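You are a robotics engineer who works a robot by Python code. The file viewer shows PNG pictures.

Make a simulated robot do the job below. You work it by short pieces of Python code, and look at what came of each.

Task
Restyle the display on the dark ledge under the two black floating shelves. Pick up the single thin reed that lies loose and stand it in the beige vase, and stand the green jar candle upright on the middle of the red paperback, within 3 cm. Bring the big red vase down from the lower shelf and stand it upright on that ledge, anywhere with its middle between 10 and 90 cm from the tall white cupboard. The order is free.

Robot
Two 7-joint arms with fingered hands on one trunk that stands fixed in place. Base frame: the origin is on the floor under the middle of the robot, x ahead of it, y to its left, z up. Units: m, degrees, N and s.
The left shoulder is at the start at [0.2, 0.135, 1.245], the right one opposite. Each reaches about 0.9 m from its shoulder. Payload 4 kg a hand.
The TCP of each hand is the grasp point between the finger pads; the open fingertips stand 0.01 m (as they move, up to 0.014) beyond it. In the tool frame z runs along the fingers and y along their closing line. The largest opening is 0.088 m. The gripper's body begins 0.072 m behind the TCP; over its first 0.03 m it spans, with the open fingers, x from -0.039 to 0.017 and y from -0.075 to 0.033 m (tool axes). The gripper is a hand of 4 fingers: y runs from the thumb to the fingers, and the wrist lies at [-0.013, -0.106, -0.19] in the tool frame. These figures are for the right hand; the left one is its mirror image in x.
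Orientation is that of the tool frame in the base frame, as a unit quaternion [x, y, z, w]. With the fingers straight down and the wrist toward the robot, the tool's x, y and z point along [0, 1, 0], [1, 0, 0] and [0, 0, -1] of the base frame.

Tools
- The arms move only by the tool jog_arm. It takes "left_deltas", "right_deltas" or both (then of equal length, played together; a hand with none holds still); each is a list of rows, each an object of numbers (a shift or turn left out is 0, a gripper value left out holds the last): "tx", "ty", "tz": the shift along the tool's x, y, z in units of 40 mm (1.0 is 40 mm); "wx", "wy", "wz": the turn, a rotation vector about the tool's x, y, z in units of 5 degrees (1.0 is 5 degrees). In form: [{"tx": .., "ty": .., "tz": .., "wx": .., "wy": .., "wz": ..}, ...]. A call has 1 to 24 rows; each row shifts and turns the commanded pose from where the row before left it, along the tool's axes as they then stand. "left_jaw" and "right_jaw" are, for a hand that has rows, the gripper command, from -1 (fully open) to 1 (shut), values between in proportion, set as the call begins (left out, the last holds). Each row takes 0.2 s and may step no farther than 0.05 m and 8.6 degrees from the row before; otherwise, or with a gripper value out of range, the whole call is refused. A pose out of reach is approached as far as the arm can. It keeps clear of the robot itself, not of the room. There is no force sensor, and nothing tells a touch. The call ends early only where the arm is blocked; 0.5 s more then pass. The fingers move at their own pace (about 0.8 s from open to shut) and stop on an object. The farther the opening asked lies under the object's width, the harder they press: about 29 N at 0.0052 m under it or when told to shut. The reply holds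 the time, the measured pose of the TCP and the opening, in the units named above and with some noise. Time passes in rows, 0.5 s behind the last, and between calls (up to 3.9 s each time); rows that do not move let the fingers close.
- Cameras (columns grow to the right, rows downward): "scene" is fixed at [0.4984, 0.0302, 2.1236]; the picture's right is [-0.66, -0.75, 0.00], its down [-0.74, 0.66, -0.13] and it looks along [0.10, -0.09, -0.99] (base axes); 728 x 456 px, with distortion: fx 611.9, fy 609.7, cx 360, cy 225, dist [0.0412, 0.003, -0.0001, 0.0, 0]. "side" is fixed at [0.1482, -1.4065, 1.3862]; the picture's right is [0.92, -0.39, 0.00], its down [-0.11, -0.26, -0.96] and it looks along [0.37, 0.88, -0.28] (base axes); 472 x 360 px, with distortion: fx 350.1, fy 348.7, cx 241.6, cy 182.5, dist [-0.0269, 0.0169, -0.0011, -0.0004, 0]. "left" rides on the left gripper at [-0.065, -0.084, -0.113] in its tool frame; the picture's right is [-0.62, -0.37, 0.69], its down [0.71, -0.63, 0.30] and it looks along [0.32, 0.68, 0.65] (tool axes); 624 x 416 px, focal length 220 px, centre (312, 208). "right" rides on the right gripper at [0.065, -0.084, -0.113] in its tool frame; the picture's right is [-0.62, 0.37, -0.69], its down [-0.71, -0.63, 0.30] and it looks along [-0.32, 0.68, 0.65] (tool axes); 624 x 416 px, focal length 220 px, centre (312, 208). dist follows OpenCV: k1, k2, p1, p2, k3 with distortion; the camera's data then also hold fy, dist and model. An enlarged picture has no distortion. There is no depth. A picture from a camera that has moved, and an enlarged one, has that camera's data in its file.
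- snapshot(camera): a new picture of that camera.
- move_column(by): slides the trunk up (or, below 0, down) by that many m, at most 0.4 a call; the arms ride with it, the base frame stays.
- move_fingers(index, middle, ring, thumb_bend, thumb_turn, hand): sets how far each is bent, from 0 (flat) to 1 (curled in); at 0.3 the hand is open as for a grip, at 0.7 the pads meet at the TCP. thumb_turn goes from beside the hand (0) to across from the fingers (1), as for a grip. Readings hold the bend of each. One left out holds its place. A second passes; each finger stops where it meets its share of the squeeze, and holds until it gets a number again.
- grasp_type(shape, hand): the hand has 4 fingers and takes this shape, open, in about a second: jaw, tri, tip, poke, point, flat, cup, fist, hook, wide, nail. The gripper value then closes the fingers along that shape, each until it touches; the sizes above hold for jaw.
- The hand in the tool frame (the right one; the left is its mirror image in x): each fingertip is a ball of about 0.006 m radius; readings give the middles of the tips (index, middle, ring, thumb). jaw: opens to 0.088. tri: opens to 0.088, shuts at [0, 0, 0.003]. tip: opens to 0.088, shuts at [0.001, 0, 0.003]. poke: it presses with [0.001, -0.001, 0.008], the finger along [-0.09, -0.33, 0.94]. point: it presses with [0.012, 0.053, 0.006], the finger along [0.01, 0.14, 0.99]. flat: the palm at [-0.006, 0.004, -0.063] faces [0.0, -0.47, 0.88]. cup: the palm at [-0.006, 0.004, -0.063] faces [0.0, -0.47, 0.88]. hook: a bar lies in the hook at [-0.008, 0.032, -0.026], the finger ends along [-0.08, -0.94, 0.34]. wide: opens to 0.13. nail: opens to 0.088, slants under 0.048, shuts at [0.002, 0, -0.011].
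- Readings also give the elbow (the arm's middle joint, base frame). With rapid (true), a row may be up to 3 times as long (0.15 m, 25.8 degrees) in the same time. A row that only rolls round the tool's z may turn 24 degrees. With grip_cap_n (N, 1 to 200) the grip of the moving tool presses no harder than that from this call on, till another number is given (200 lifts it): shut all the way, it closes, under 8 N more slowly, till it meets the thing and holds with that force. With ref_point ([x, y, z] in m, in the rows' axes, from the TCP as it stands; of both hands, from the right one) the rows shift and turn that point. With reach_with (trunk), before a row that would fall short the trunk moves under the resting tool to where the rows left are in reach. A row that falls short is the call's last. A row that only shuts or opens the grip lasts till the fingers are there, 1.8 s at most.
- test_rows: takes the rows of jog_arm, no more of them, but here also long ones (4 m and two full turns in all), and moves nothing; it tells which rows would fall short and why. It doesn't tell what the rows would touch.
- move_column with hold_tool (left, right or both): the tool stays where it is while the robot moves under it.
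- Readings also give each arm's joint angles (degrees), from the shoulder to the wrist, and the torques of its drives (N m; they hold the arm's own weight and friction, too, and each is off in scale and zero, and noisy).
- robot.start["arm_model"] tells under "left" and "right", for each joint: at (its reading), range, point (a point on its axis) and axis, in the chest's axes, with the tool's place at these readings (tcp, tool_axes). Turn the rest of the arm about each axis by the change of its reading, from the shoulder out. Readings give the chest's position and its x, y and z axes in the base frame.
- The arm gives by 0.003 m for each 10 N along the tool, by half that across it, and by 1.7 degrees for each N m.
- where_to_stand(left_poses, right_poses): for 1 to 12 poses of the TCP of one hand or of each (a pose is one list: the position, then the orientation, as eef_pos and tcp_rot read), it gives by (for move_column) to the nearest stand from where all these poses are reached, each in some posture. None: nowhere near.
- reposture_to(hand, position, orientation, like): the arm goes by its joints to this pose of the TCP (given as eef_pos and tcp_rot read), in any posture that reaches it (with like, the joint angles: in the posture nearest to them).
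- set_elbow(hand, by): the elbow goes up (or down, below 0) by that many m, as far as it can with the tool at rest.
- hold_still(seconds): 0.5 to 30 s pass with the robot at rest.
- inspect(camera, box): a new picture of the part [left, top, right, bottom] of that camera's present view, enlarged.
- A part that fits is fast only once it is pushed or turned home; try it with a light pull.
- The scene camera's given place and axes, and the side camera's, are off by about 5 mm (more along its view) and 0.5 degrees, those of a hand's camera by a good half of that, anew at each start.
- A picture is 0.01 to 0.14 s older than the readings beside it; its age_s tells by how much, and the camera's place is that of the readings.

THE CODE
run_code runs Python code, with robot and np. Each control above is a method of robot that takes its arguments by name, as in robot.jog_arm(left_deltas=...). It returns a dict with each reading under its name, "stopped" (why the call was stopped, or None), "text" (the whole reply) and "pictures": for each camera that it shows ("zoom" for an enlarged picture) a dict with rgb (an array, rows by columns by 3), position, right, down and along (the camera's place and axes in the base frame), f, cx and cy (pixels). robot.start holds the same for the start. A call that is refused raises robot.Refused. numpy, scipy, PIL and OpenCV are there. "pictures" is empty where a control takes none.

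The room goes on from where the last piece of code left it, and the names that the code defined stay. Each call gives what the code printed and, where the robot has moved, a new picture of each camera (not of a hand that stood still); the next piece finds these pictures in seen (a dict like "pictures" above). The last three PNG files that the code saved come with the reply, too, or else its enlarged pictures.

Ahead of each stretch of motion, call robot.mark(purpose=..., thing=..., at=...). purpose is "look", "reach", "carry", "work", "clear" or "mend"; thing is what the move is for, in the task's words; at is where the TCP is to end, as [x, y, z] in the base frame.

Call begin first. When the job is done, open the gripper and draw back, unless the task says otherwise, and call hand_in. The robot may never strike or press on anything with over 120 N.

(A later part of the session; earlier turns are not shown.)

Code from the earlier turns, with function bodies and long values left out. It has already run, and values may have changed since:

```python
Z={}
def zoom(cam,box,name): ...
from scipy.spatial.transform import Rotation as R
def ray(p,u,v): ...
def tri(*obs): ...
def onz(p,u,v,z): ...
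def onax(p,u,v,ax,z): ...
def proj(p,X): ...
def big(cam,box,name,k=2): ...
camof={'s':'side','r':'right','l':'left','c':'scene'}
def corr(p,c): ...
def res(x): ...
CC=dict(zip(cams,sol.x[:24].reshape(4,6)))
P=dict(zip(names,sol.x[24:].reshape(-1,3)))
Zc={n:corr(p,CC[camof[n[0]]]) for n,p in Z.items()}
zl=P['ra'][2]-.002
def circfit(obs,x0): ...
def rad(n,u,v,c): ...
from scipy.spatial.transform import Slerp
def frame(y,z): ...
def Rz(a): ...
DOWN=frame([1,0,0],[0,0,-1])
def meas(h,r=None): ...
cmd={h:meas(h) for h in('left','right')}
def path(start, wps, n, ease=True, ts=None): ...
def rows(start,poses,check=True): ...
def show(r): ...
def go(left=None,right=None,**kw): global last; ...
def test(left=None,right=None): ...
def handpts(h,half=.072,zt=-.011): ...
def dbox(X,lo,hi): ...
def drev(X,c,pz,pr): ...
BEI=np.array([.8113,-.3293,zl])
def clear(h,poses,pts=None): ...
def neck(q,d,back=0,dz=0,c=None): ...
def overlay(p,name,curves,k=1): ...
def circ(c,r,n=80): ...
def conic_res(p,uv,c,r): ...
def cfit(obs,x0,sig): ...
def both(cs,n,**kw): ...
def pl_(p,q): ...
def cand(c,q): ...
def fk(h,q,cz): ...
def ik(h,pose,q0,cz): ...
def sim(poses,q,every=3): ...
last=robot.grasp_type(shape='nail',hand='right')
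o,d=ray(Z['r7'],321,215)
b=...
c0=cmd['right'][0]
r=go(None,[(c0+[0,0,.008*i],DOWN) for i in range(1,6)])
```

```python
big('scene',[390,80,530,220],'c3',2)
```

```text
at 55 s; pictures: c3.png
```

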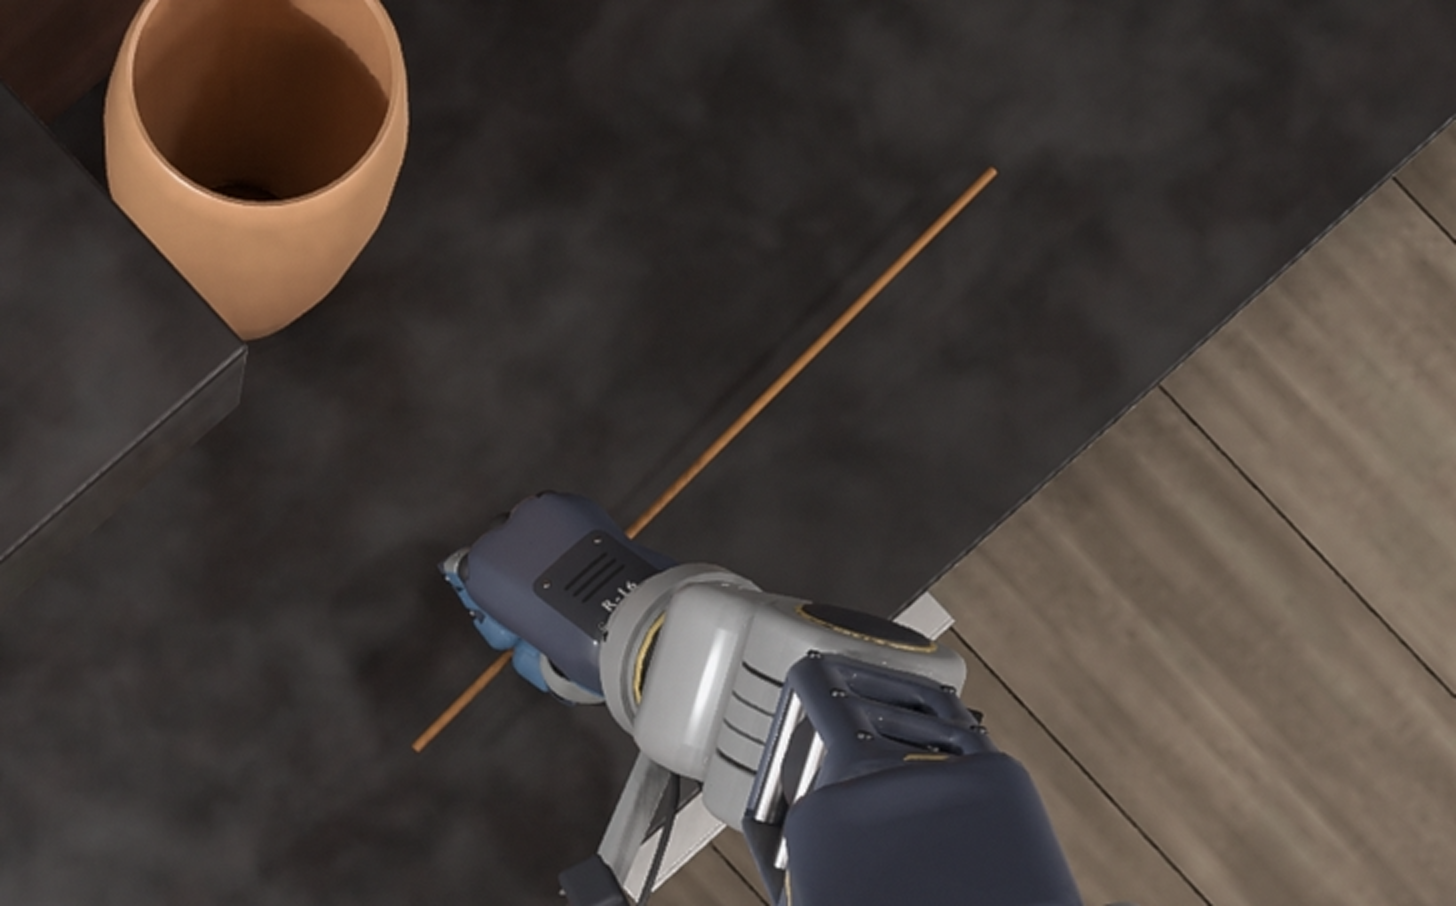

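```python
for n in('c3','s21'):Zc[n]=corr(Z[n],CC[camof[n[0]]])
ea=tri((Zc['c3'],416,748),(Z['r11'],269,96));eb=tri((Zc['c3'],995,171),(Zc['s21'],669,488));print(ea,eb,np.linalg.norm(ea[0]-eb[0]))
p,q=meas('right');ta=q.inv().apply(ea[0]-p);tb=q.inv().apply(eb[0]-p);print(ta,tb)
pin=np.array([.002,-.0015,-.0065]);dr=(tb-pin)/np.linalg.norm(tb-pin);print(dr,np.linalg.norm(tb-pin))
def upright(yaw):
    Q=Rz(yaw)*frame([0,-1,0],[1,0,0]);v=Q.apply(dr);ax=np.cross(v,[0,0,-1]);return R.from_rotvec(ax/np.linalg.norm(ax)*np.arccos(-v[2]))*Q
QI=upright(45)
def tipat(X,Q):return (np.array(X)-Q.apply(tb),Q)
sl=Slerp([0,1],R.concatenate([DOWN,QI]))
top=tipat([BEI[0],BEI[1],.8375+.03],QI)
b=path(cmd['right'],[(np.array([.635,-.315,.80]),sl(.22)),(np.array([.69,-.325,1.02]),sl(.68)),(top[0]+[-.05,0,.005],sl(.95)),top],22)
rows(cmd['right'],b)
rp=np.array([np.r_[ta+(tb-ta)*t,.002] for t in np.linspace(0,1,30)])
clear('right',b,rp);clear('right',b,handpts('right',.03,-.005))
q1=sim(b,np.array(last['right_joint angles']))
b3=path(top,[tipat([BEI[0],BEI[1],zl+.015],QI)],9);sim(b3,q1);clear('right',b3,handpts('right',.03,-.005))
test(None,b);print(top[0],b3[-1][0])
```

```text
(array([ 0.6191, -0.2452,  0.6654]), [0.0002, 0.0002]) (array([ 0.6384, -0.5555,  0.681 ]), [0.0002, 0.0002]) 0.31129076439881737
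[ 0.06210595 -0.00340931 -0.00650285] [-0.24829491  0.01463977 -0.02158501]
[-0.99612741  0.06423328 -0.06003554] 0.25126797221430414
right {'ledge': (0.056, 0), 'tv': (0.066, 21), 'beige': (0.028, 21)}
right {'wall': (0.058, 21), 'ledge': (0.047, 0), 'tv': (0.032, 21)}
0 [ 0.626 -0.308  0.675] [  17.   30.  -17.  127.  112.   29. -133.] 0.0 [ 0.4  -0.21  1.14]
3 [ 0.632 -0.313  0.768] [  20.   21.  -20.  123.   88.   37. -100.] 0.0 [ 0.35 -0.2   1.17]
6 [ 0.642 -0.318  0.85 ] [ 22.  16. -22. 118.  80.  48. -79.] 0.0 [ 0.32 -0.2   1.18]
9 [ 0.658 -0.322  0.926] [ 23.  14. -23. 112.  82.  56. -62.] 0.0 [ 0.3  -0.2   1.19]
12 [ 0.68  -0.325  0.995] [ 24.  13. -23. 107.  88.  60. -48.] 0.0 [ 0.3  -0.19  1.19]
15 [ 0.71  -0.325  1.066] [ 23.  12. -22. 101.  95.  59. -33.] 0.0 [ 0.3  -0.19  1.19]
18 [ 0.759 -0.326  1.121] [ 20.  15. -20.  95. 106.  53. -22.] 0.0 [ 0.31 -0.19  1.19]
21 [ 0.817 -0.326  1.117] [ 19.  22. -17.  88. 115.  48. -21.] 0.0 [ 0.35 -0.2   1.17]
0 [ 0.817 -0.326  1.102] [ 19.  22. -17.  90. 117.  49. -24.] 0.0 [ 0.36 -0.2   1.17]
3 [ 0.817 -0.326  1.012] [ 19.  28. -17.  99. 128.  57. -39.] 0.0 [ 0.38 -0.21  1.15]
6 [ 0.817 -0.326  0.922] [ 19.  36. -16. 103. 135.  65. -50.] 0.0 [ 0.42 -0.22  1.12]
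8 [ 0.817 -0.326  0.89 ] [ 20.  40. -16. 104. 137.  68. -53.] 0.0 [ 0.44 -0.23  1.1 ]
right {'wall': (0.058, 0), 'tv': (0.032, 8), 'beige': (0.014, 8)}
every row is in reach
right fingertips at the last pose, as now bent (base frame): [[0.81, -0.336, 1.12], [0.779, -0.356, 1.108], [0.774, -0.357, 1.094], [0.801, -0.329, 1.119]]
[ 0.81695135 -0.32560166  1.1170696 ] [ 0.81695135 -0.32560166  0.89033613]
at 55 s; pictures: scene, side
```

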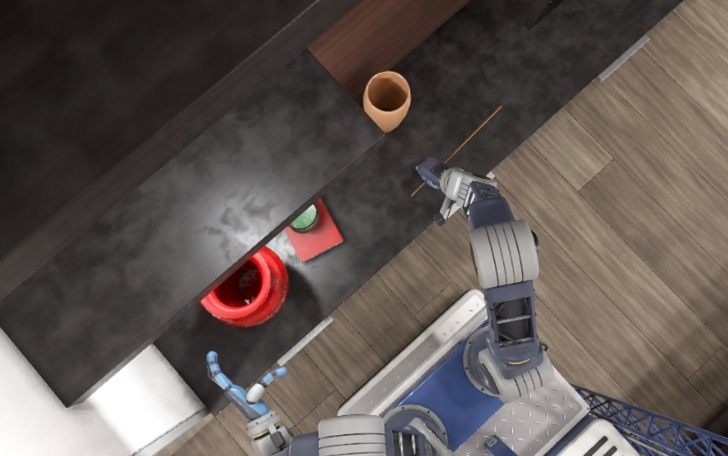

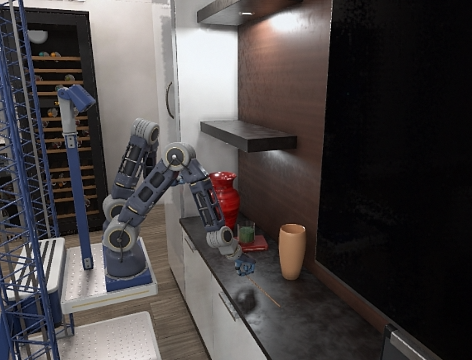

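```python
r=go(None,b);print(r['right_fingertips'])
big('side',[240,115,350,260],'s22',2);big('scene',[330,20,460,150],'c4',1)
```

```text
t 59.7 stopped None chest z 0.8445
left [0.5721 0.2458 0.9075] err mm [ 5.4  0.5 -1.8] deg [ 0.3 -0.2 -1.1] open 0.1296 bend [0.13, 0.15, 0.12, 0.0, 1.0] 
   q [3.7, 21.0, -50.6, 146.6, 115.9, 96.9, -66.0] tq [-0.8, -8.25, -1.63, -2.64, 0.22, 0.86, 0.05] elbow [0.3492, 0.1742, 1.174]
right [ 0.8145 -0.326   1.1167] err mm [-2.5 -0.4 -0.4] deg [-0.2  0.2  0.4] open 0.0 bend [0.76, 0.99, 1.0, 0.52, 1.0] 
   q [26.0, 20.6, -7.5, 88.3, 112.9, 45.7, -22.3] tq [-0.53, -15.15, -0.08, -6.89, 0.51, 0.27, -0.06] elbow [0.3411, -0.2126, 1.1682]
[[0.0037, 0.0042, -0.0109], [-0.0068, -0.0019, -0.0484], [-0.0215, -0.0041, -0.0533], [0.0018, -0.0076, -0.0119]]
at 60 s; pictures: scene, right, side, s22.png, c4.png
```

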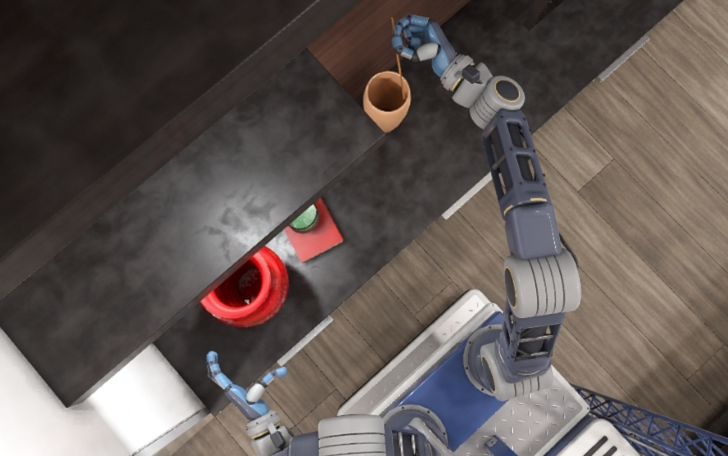

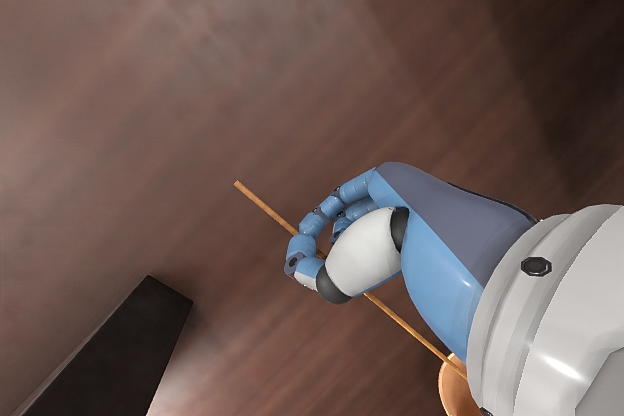

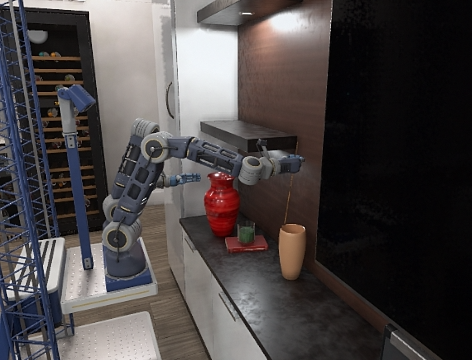

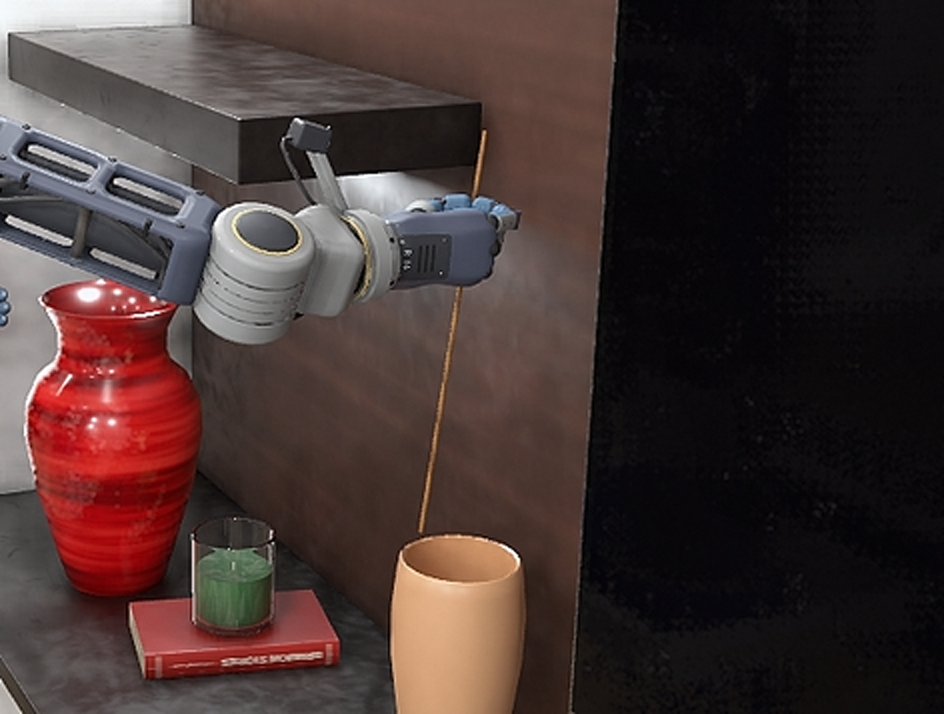

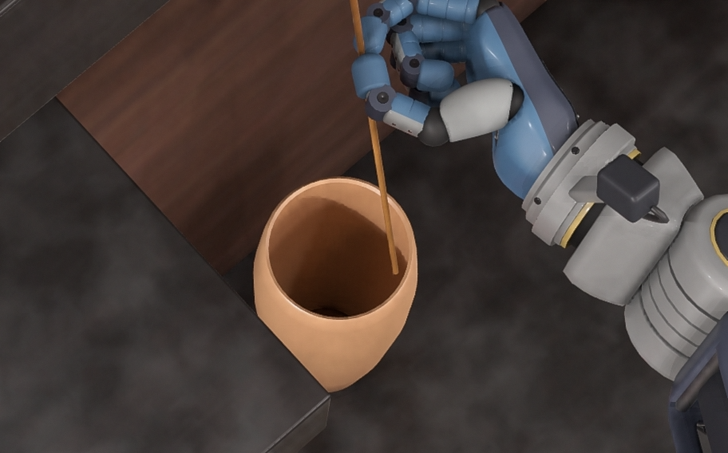

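```python
for n in('c4','s22'):Zc[n]=corr(Z[n],CC[camof[n[0]]])
eb=tri((Zc['c4'],395,273),(Zc['s22'],421,530));ea=tri((seen['right'],235,182),(Zc['s22'],485,131));print(ea,eb,np.linalg.norm(ea[0]-eb[0]))
p,q=meas('right');ta=q.inv().apply(ea[0]-p);tb=q.inv().apply(eb[0]-p);print(ta,tb)
dr=(tb-pin)/np.linalg.norm(tb-pin);print(dr)
QI2=upright(45);print(np.degrees((QI2*QI.inv()).as_rotvec()))
for Q in(QI,QI2,Slerp([0,1],R.concatenate([QI,QI2]))(.5)):
    e=tipat([BEI[0],BEI[1],zl+.015],Q);print(e[0],e[0]+Q.apply([-.013,-.106,-.19]));clear('right',[e],handpts('right',.03,-.005))
```

```text
(array([ 0.8155, -0.329 ,  1.1776]), [0.0016, 0.0016]) (array([ 0.7703, -0.3356,  0.8693]), [0.0007, 0.0007]) 0.3116656702301362
[ 0.06094239 -0.00111618  0.00189454] [-0.24604461 -0.00876897 -0.05135868]
[-0.98362839 -0.02882532 -0.17788844]
[ 1.04029383 -8.5788734  -0.37919666]
[ 0.85455074 -0.32091573  0.8883784 ] [ 0.64520171 -0.37896796  0.87083072]
right {'wall': (0.021, 0), 'tv': (0.008, 0), 'beige': (0.006, 0)}
[ 0.8171608  -0.3256174   0.89217188] [ 0.61247309 -0.3816858   0.84253043]
right {'wall': (0.054, 0), 'tv': (0.031, 0), 'beige': (0.01, 0)}
[ 0.83593069 -0.3232889   0.89098595] [ 0.62830972 -0.38041823  0.85729959]
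right {'wall': (0.037, 0), 'tv': (0.02, 0), 'beige': (0.007, 0)}
at 60 s; pictures: none, as the robot has not moved
```

```python
cx,cy=BEI[0]+.002,BEI[1]
b=path(cmd['right'],[tipat([cx,cy,.856],QI2),tipat([cx,cy,.76],QI2),tipat([cx,cy,zl+.018],QI2)],13,ts=[0,.26,.58,1])
for p_,q_ in b[:6]:print((p_+q_.apply(tb)).round(3))
rows(cmd['right'],b)
r=go(None,b)
big('side',[250,175,340,290],'s23',2);big('scene',[340,40,450,150],'c5',1)
```

```text
[ 0.78  -0.333  0.868]
[ 0.794 -0.332  0.864]
[ 0.807 -0.33   0.859]
[ 0.813 -0.329  0.851]
[ 0.813 -0.329  0.828]
[ 0.813 -0.329  0.796]
t 62.5 stopped None chest z 0.8445
left [0.5721 0.2458 0.9075] err mm [ 5.4  0.5 -1.8] deg [ 0.3 -0.2 -1.1] open 0.1296 bend [0.13, 0.15, 0.12, 0.0, 1.0] 
   q [3.7, 21.0, -50.6, 146.6, 115.9, 96.9, -66.0] tq [-0.85, -8.13, -1.57, -2.37, 0.25, 0.87, 0.05] elbow [0.3492, 0.1742, 1.174]
right [ 0.8156 -0.3259  0.8944] err mm [-3.6 -0.3 -0.8] deg [-0.1  0.   0.2] open 0.0 bend [0.76, 0.99, 1.0, 0.52, 1.0] 
   q [26.8, 41.8, -5.7, 103.7, 140.9, 74.2, -60.7] tq [-0.48, -19.48, 0.05, -5.08, 0.31, 0.75, -0.06] elbow [0.4352, -0.2565, 1.0887]
at 63 s; pictures: scene, right, side, s23.png, c5.png
```

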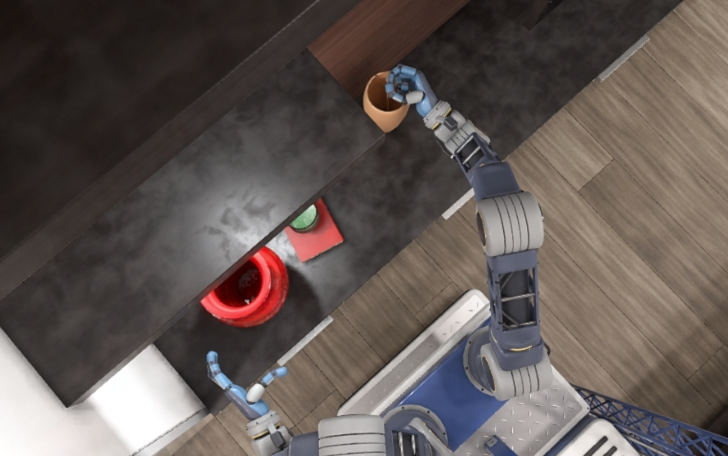

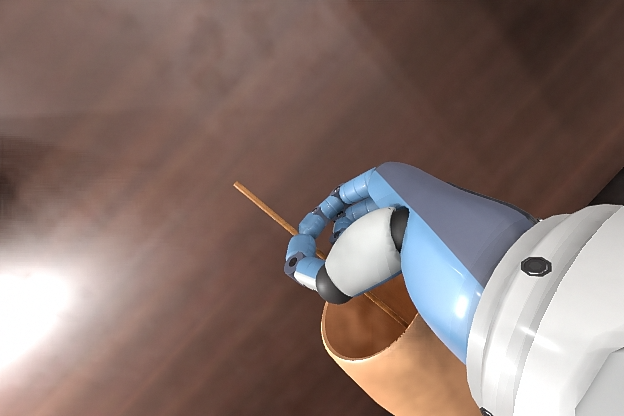

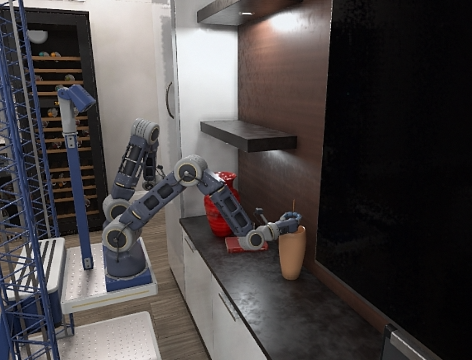

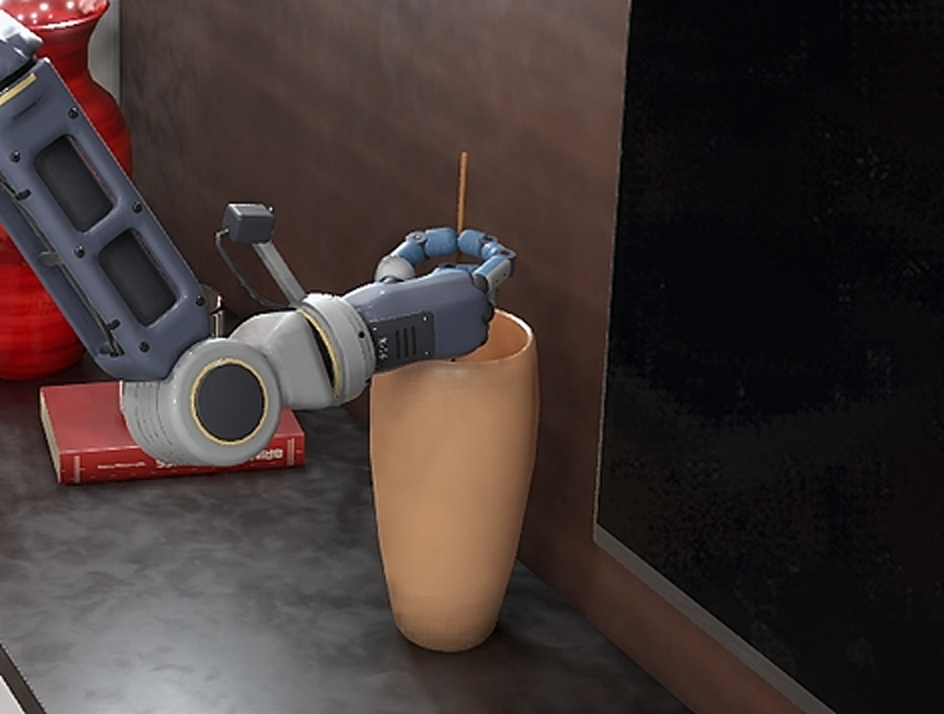

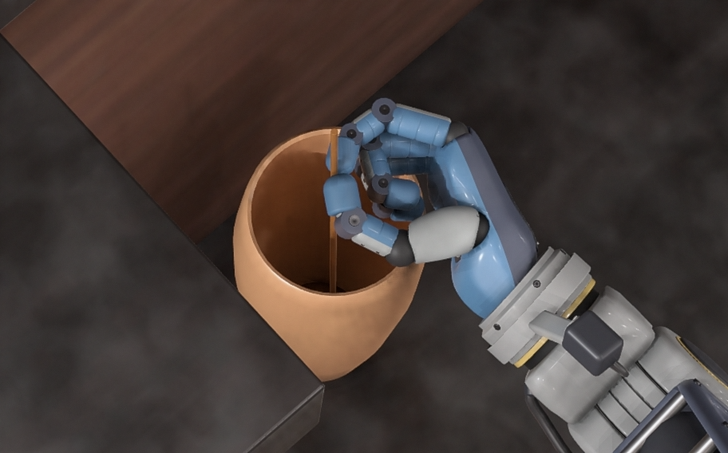

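```python
c0,Q=cmd['right'];back=Q.apply([0,0,-1]);back[2]=0;back/=np.linalg.norm(back)
endp=c0+back*.15+[-.03,0,.04]
robot.mark(purpose='clear',thing='thin reed',at=[float(x) for x in endp])
r=go(None,[cmd['right']],right_jaw=-1)
print(r['right_fingertips'])
big('side',[250,175,340,290],'s24',2);big('scene',[340,40,450,150],'c6',1)
```

```text
t 67.7 stopped None chest z 0.8445
left [0.5721 0.2458 0.9075] err mm [ 5.4  0.5 -1.8] deg [ 0.3 -0.2 -1.1] open 0.1296 bend [0.13, 0.15, 0.12, 0.0, 1.0] 
   q [3.7, 21.0, -50.6, 146.6, 115.9, 96.9, -66.0] tq [-0.87, -8.02, -1.46, -2.32, 0.26, 0.84, 0.04] elbow [0.3492, 0.1742, 1.174]
right [ 0.8157 -0.3258  0.8949] err mm [-3.5 -0.2 -0.3] deg [-0.1  0.   0.2] open 0.0794 bend [0.33, 0.93, 0.95, 0.33, 0.97] 
   q [26.8, 41.8, -5.7, 103.7, 140.9, 74.1, -60.6] tq [-0.29, -18.82, -0.21, -4.89, 0.27, 0.74, -0.08] elbow [0.4357, -0.2593, 1.0876]
[[-0.0005, 0.0468, 0.0036], [-0.0064, -0.0031, -0.0398], [-0.0207, -0.0049, -0.0464], [0.0, -0.0499, 0.001]]
at 69 s; pictures: scene, right, side, s24.png, c6.png
```

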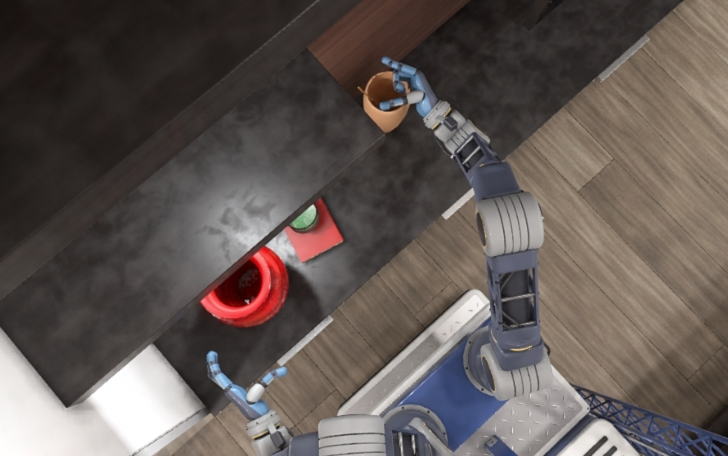

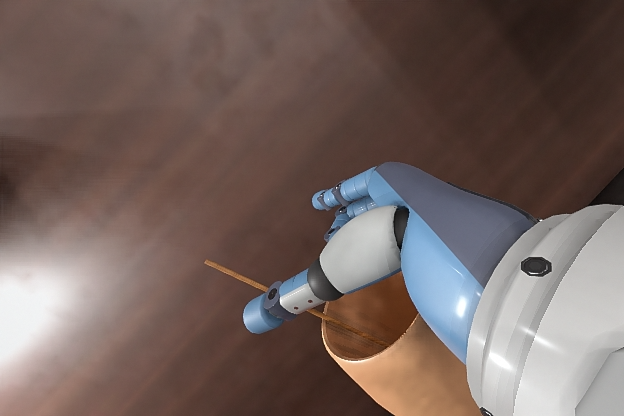

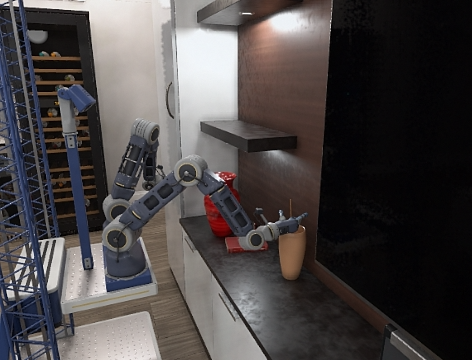

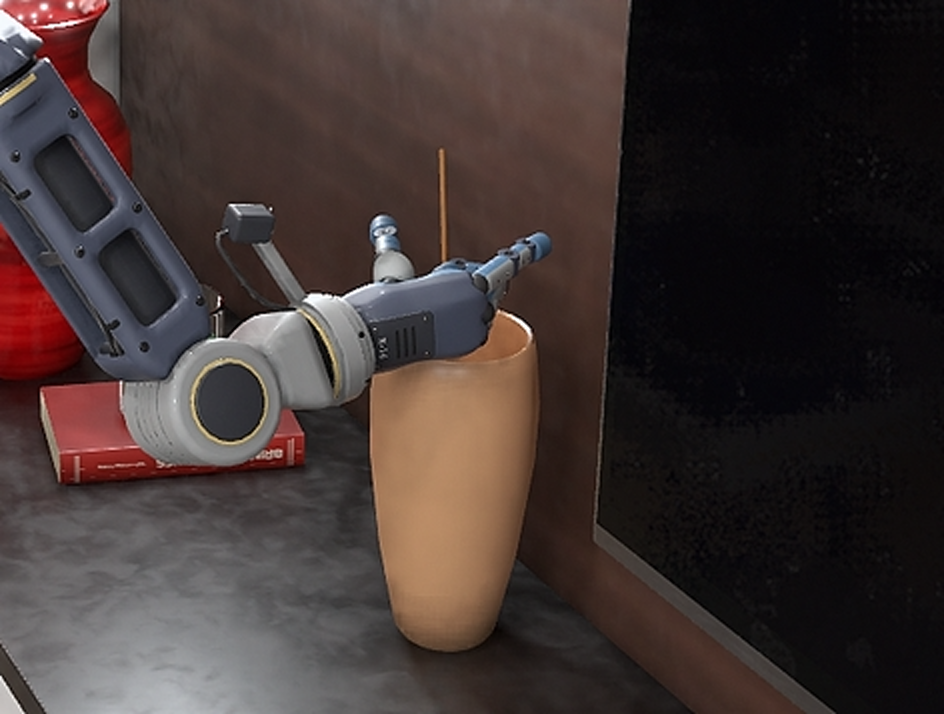

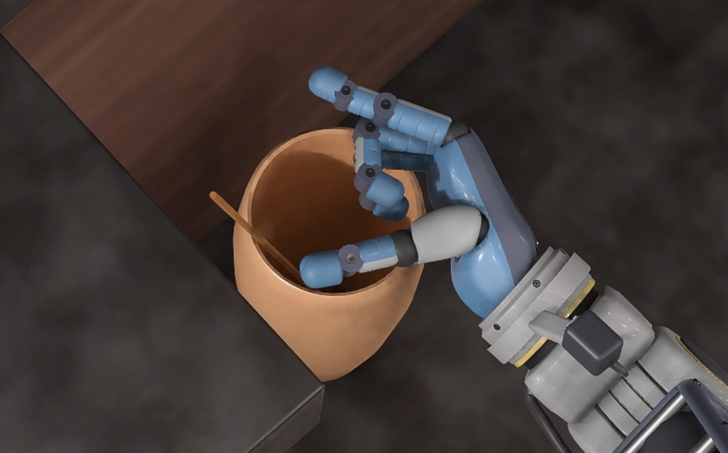

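```python
b=path(cmd['right'],[(c0+back*.05+[-.003,0,.018],Q),(endp,Q)],8)
clear('right',b,handpts('right',.05,0.002));rows(cmd['right'],b)
r=go(None,b)
big('side',[190,160,330,290],'s25',2);big('scene',[190,50,440,340],'c7',2);big('right',[0,0,624,416],'r12',2)
```

```text
right {'wall': (0.042, 0), 'tv': (0.01, 0), 'beige': (0.023, 0)}
t 73.0 stopped None chest z 0.8445
left [0.5721 0.2457 0.9075] err mm [ 5.4  0.4 -1.8] deg [ 0.3 -0.2 -1.1] open 0.1296 bend [0.13, 0.15, 0.12, 0.0, 1.0] 
   q [3.7, 21.0, -50.6, 146.6, 115.9, 96.9, -66.0] tq [-0.82, -8.28, -1.38, -2.48, 0.27, 0.86, 0.05] elbow [0.3492, 0.1742, 1.174]
right [ 0.6797 -0.432   0.9342] err mm [-3.7 -0.  -1. ] deg [-0.1  0.1  0. ] open 0.0794 bend [0.33, 0.93, 0.95, 0.33, 0.97] 
   q [41.9, 34.3, -13.3, 110.6, 123.4, 86.3, -50.9] tq [-0.03, -16.25, -0.65, -4.57, 0.37, 0.77, -0.07] elbow [0.369, -0.2953, 1.1242]
at 75 s; pictures: scene, right, side, s25.png, c7.png, r12.png
```

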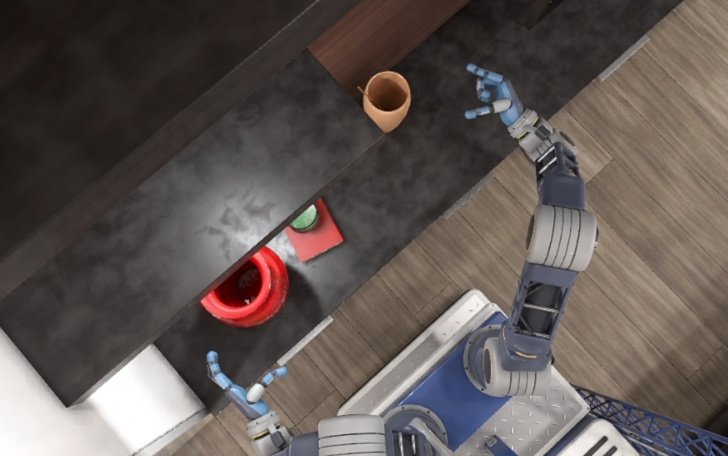

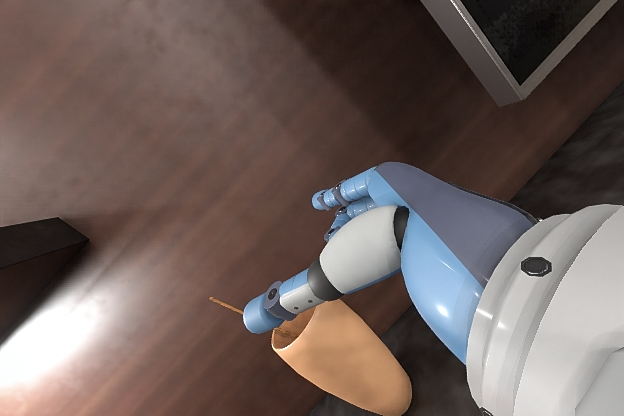

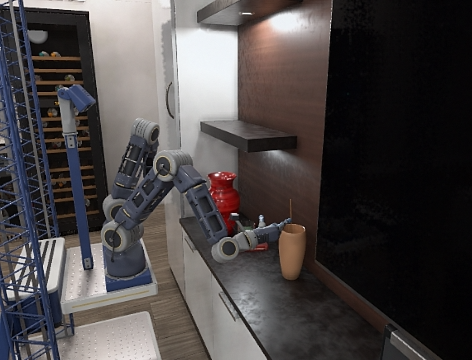

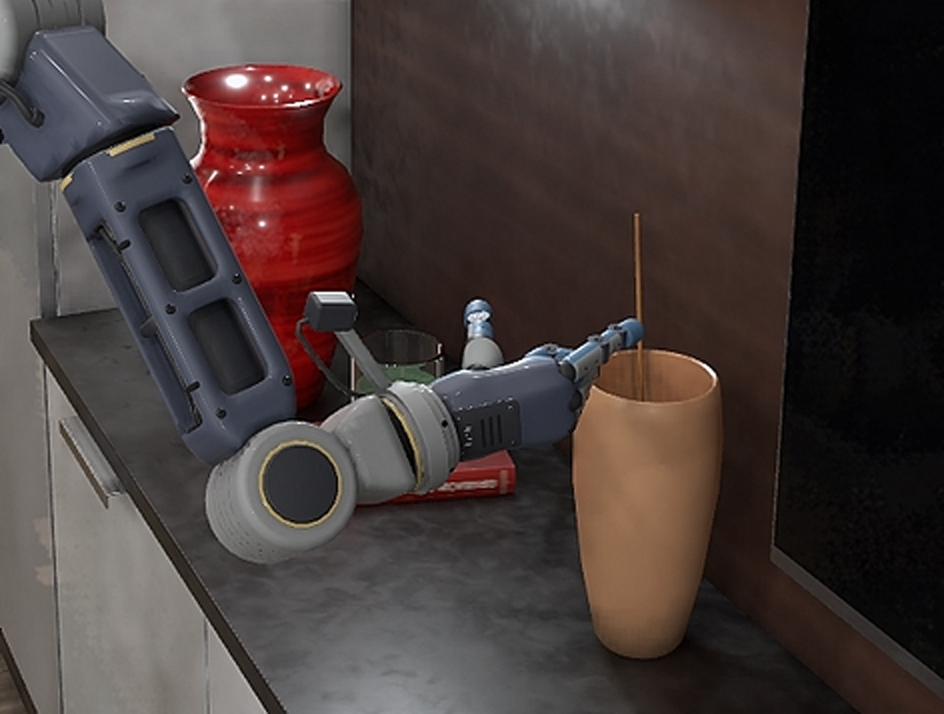

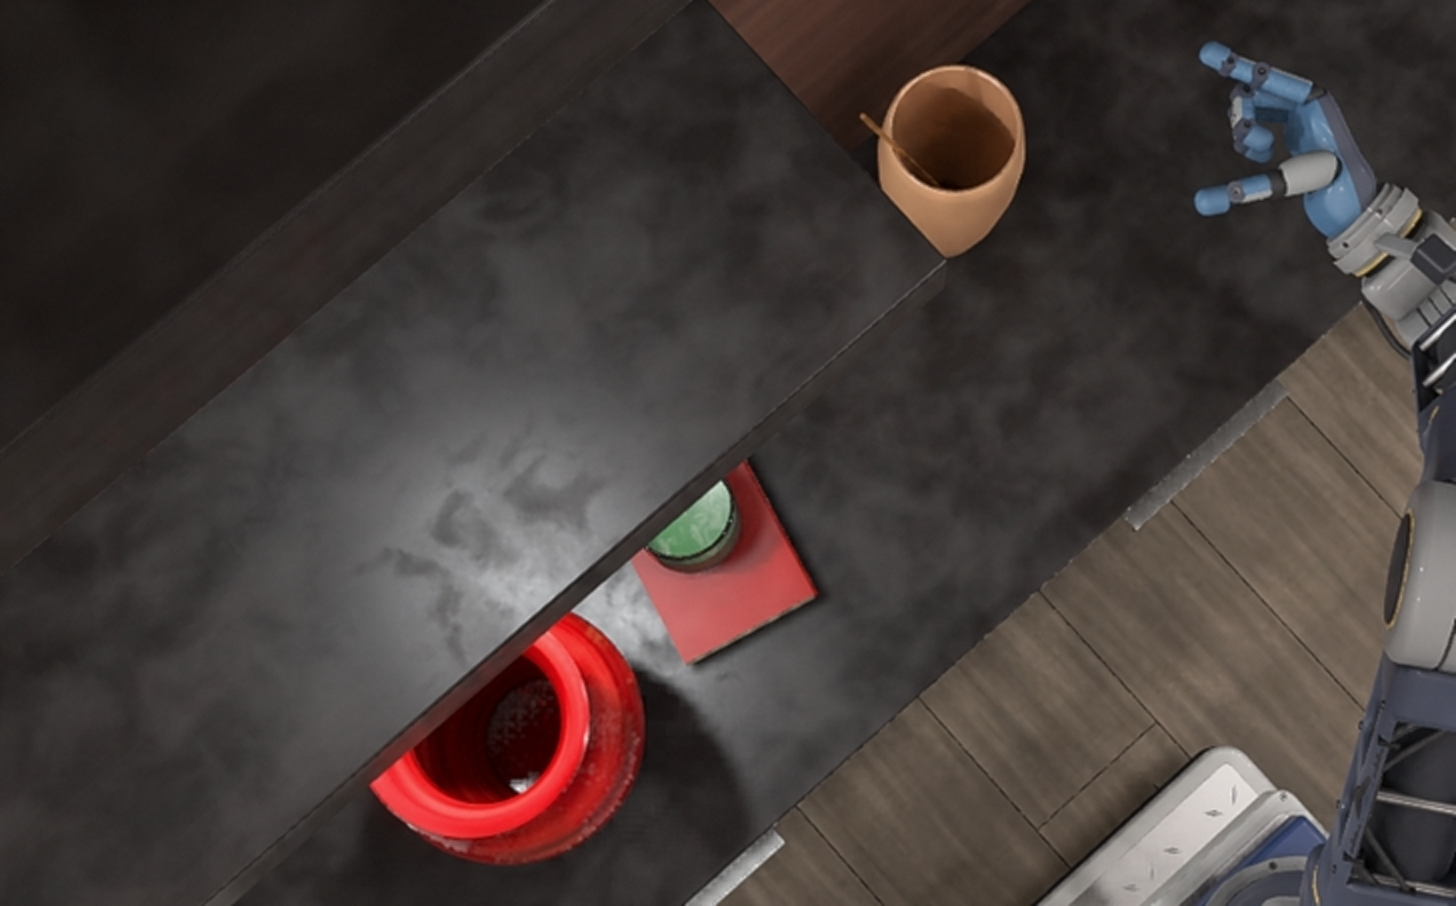

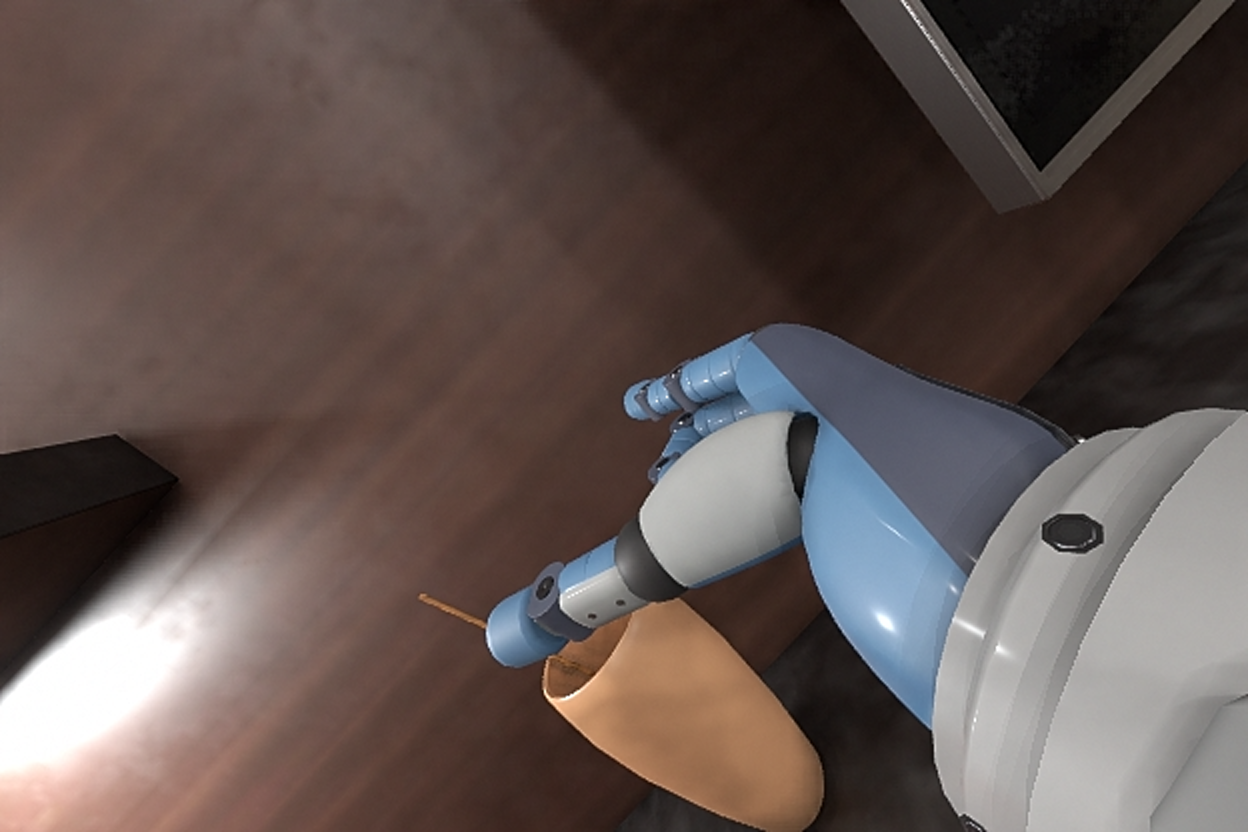

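```python
for n in('c7','s25','s22'):Zc[n]=corr(Z[n],CC[camof[n[0]]])
c,_=cfit([('c7',733,510),('c7',722,541),('c7',690,559),('c7',660,556),('s22',191,534),('s22',275,533),('s22',233,517),('s22',233,550)],[.752,-.015,.743,.040],np.array([.02,.02,.002,.0005]))
mid=np.mean([P[k] for k in 'ABCD'],0);print('candle',c,'off',np.linalg.norm(c[:2]-mid[:2]))
print('book corners',onz(Zc['c7'],816,594,.653),onz(Zc['c7'],689,662,.653),P['A'],P['B'])
v,_=cfit([('s25',181,88),('s25',343,84),('s25',262,65),('s25',262,109),('c7',589,720),('c7',550,803),('c7',465,837),('c7',400,818)],[.704,.177,.934,.0725],np.array([.02,.02,.005,.001]));print('red',v,'to cupboard',.453-v[1])
print('reed top',tri((Zc['c7'],862,116),(Zc['s25'],637,214)))
```

```text
candle [ 0.753  -0.0132  0.7433  0.0399] off 0.00388989048883014
book corners [ 0.6475 -0.0507  0.653 ] [0.6724 0.0574 0.653 ] [ 0.64761035 -0.0502369   0.65265004] [0.67296358 0.05906495 0.6532758 ]
red [0.7019 0.1775 0.9328 0.0727] to cupboard 0.2755
reed top (array([ 0.8349, -0.2628,  0.9328]), [0.0002, 0.0002])
at 75 s; pictures: none, as the robot has not moved
```

Request:
hand_in()

```text
Handed in.
```

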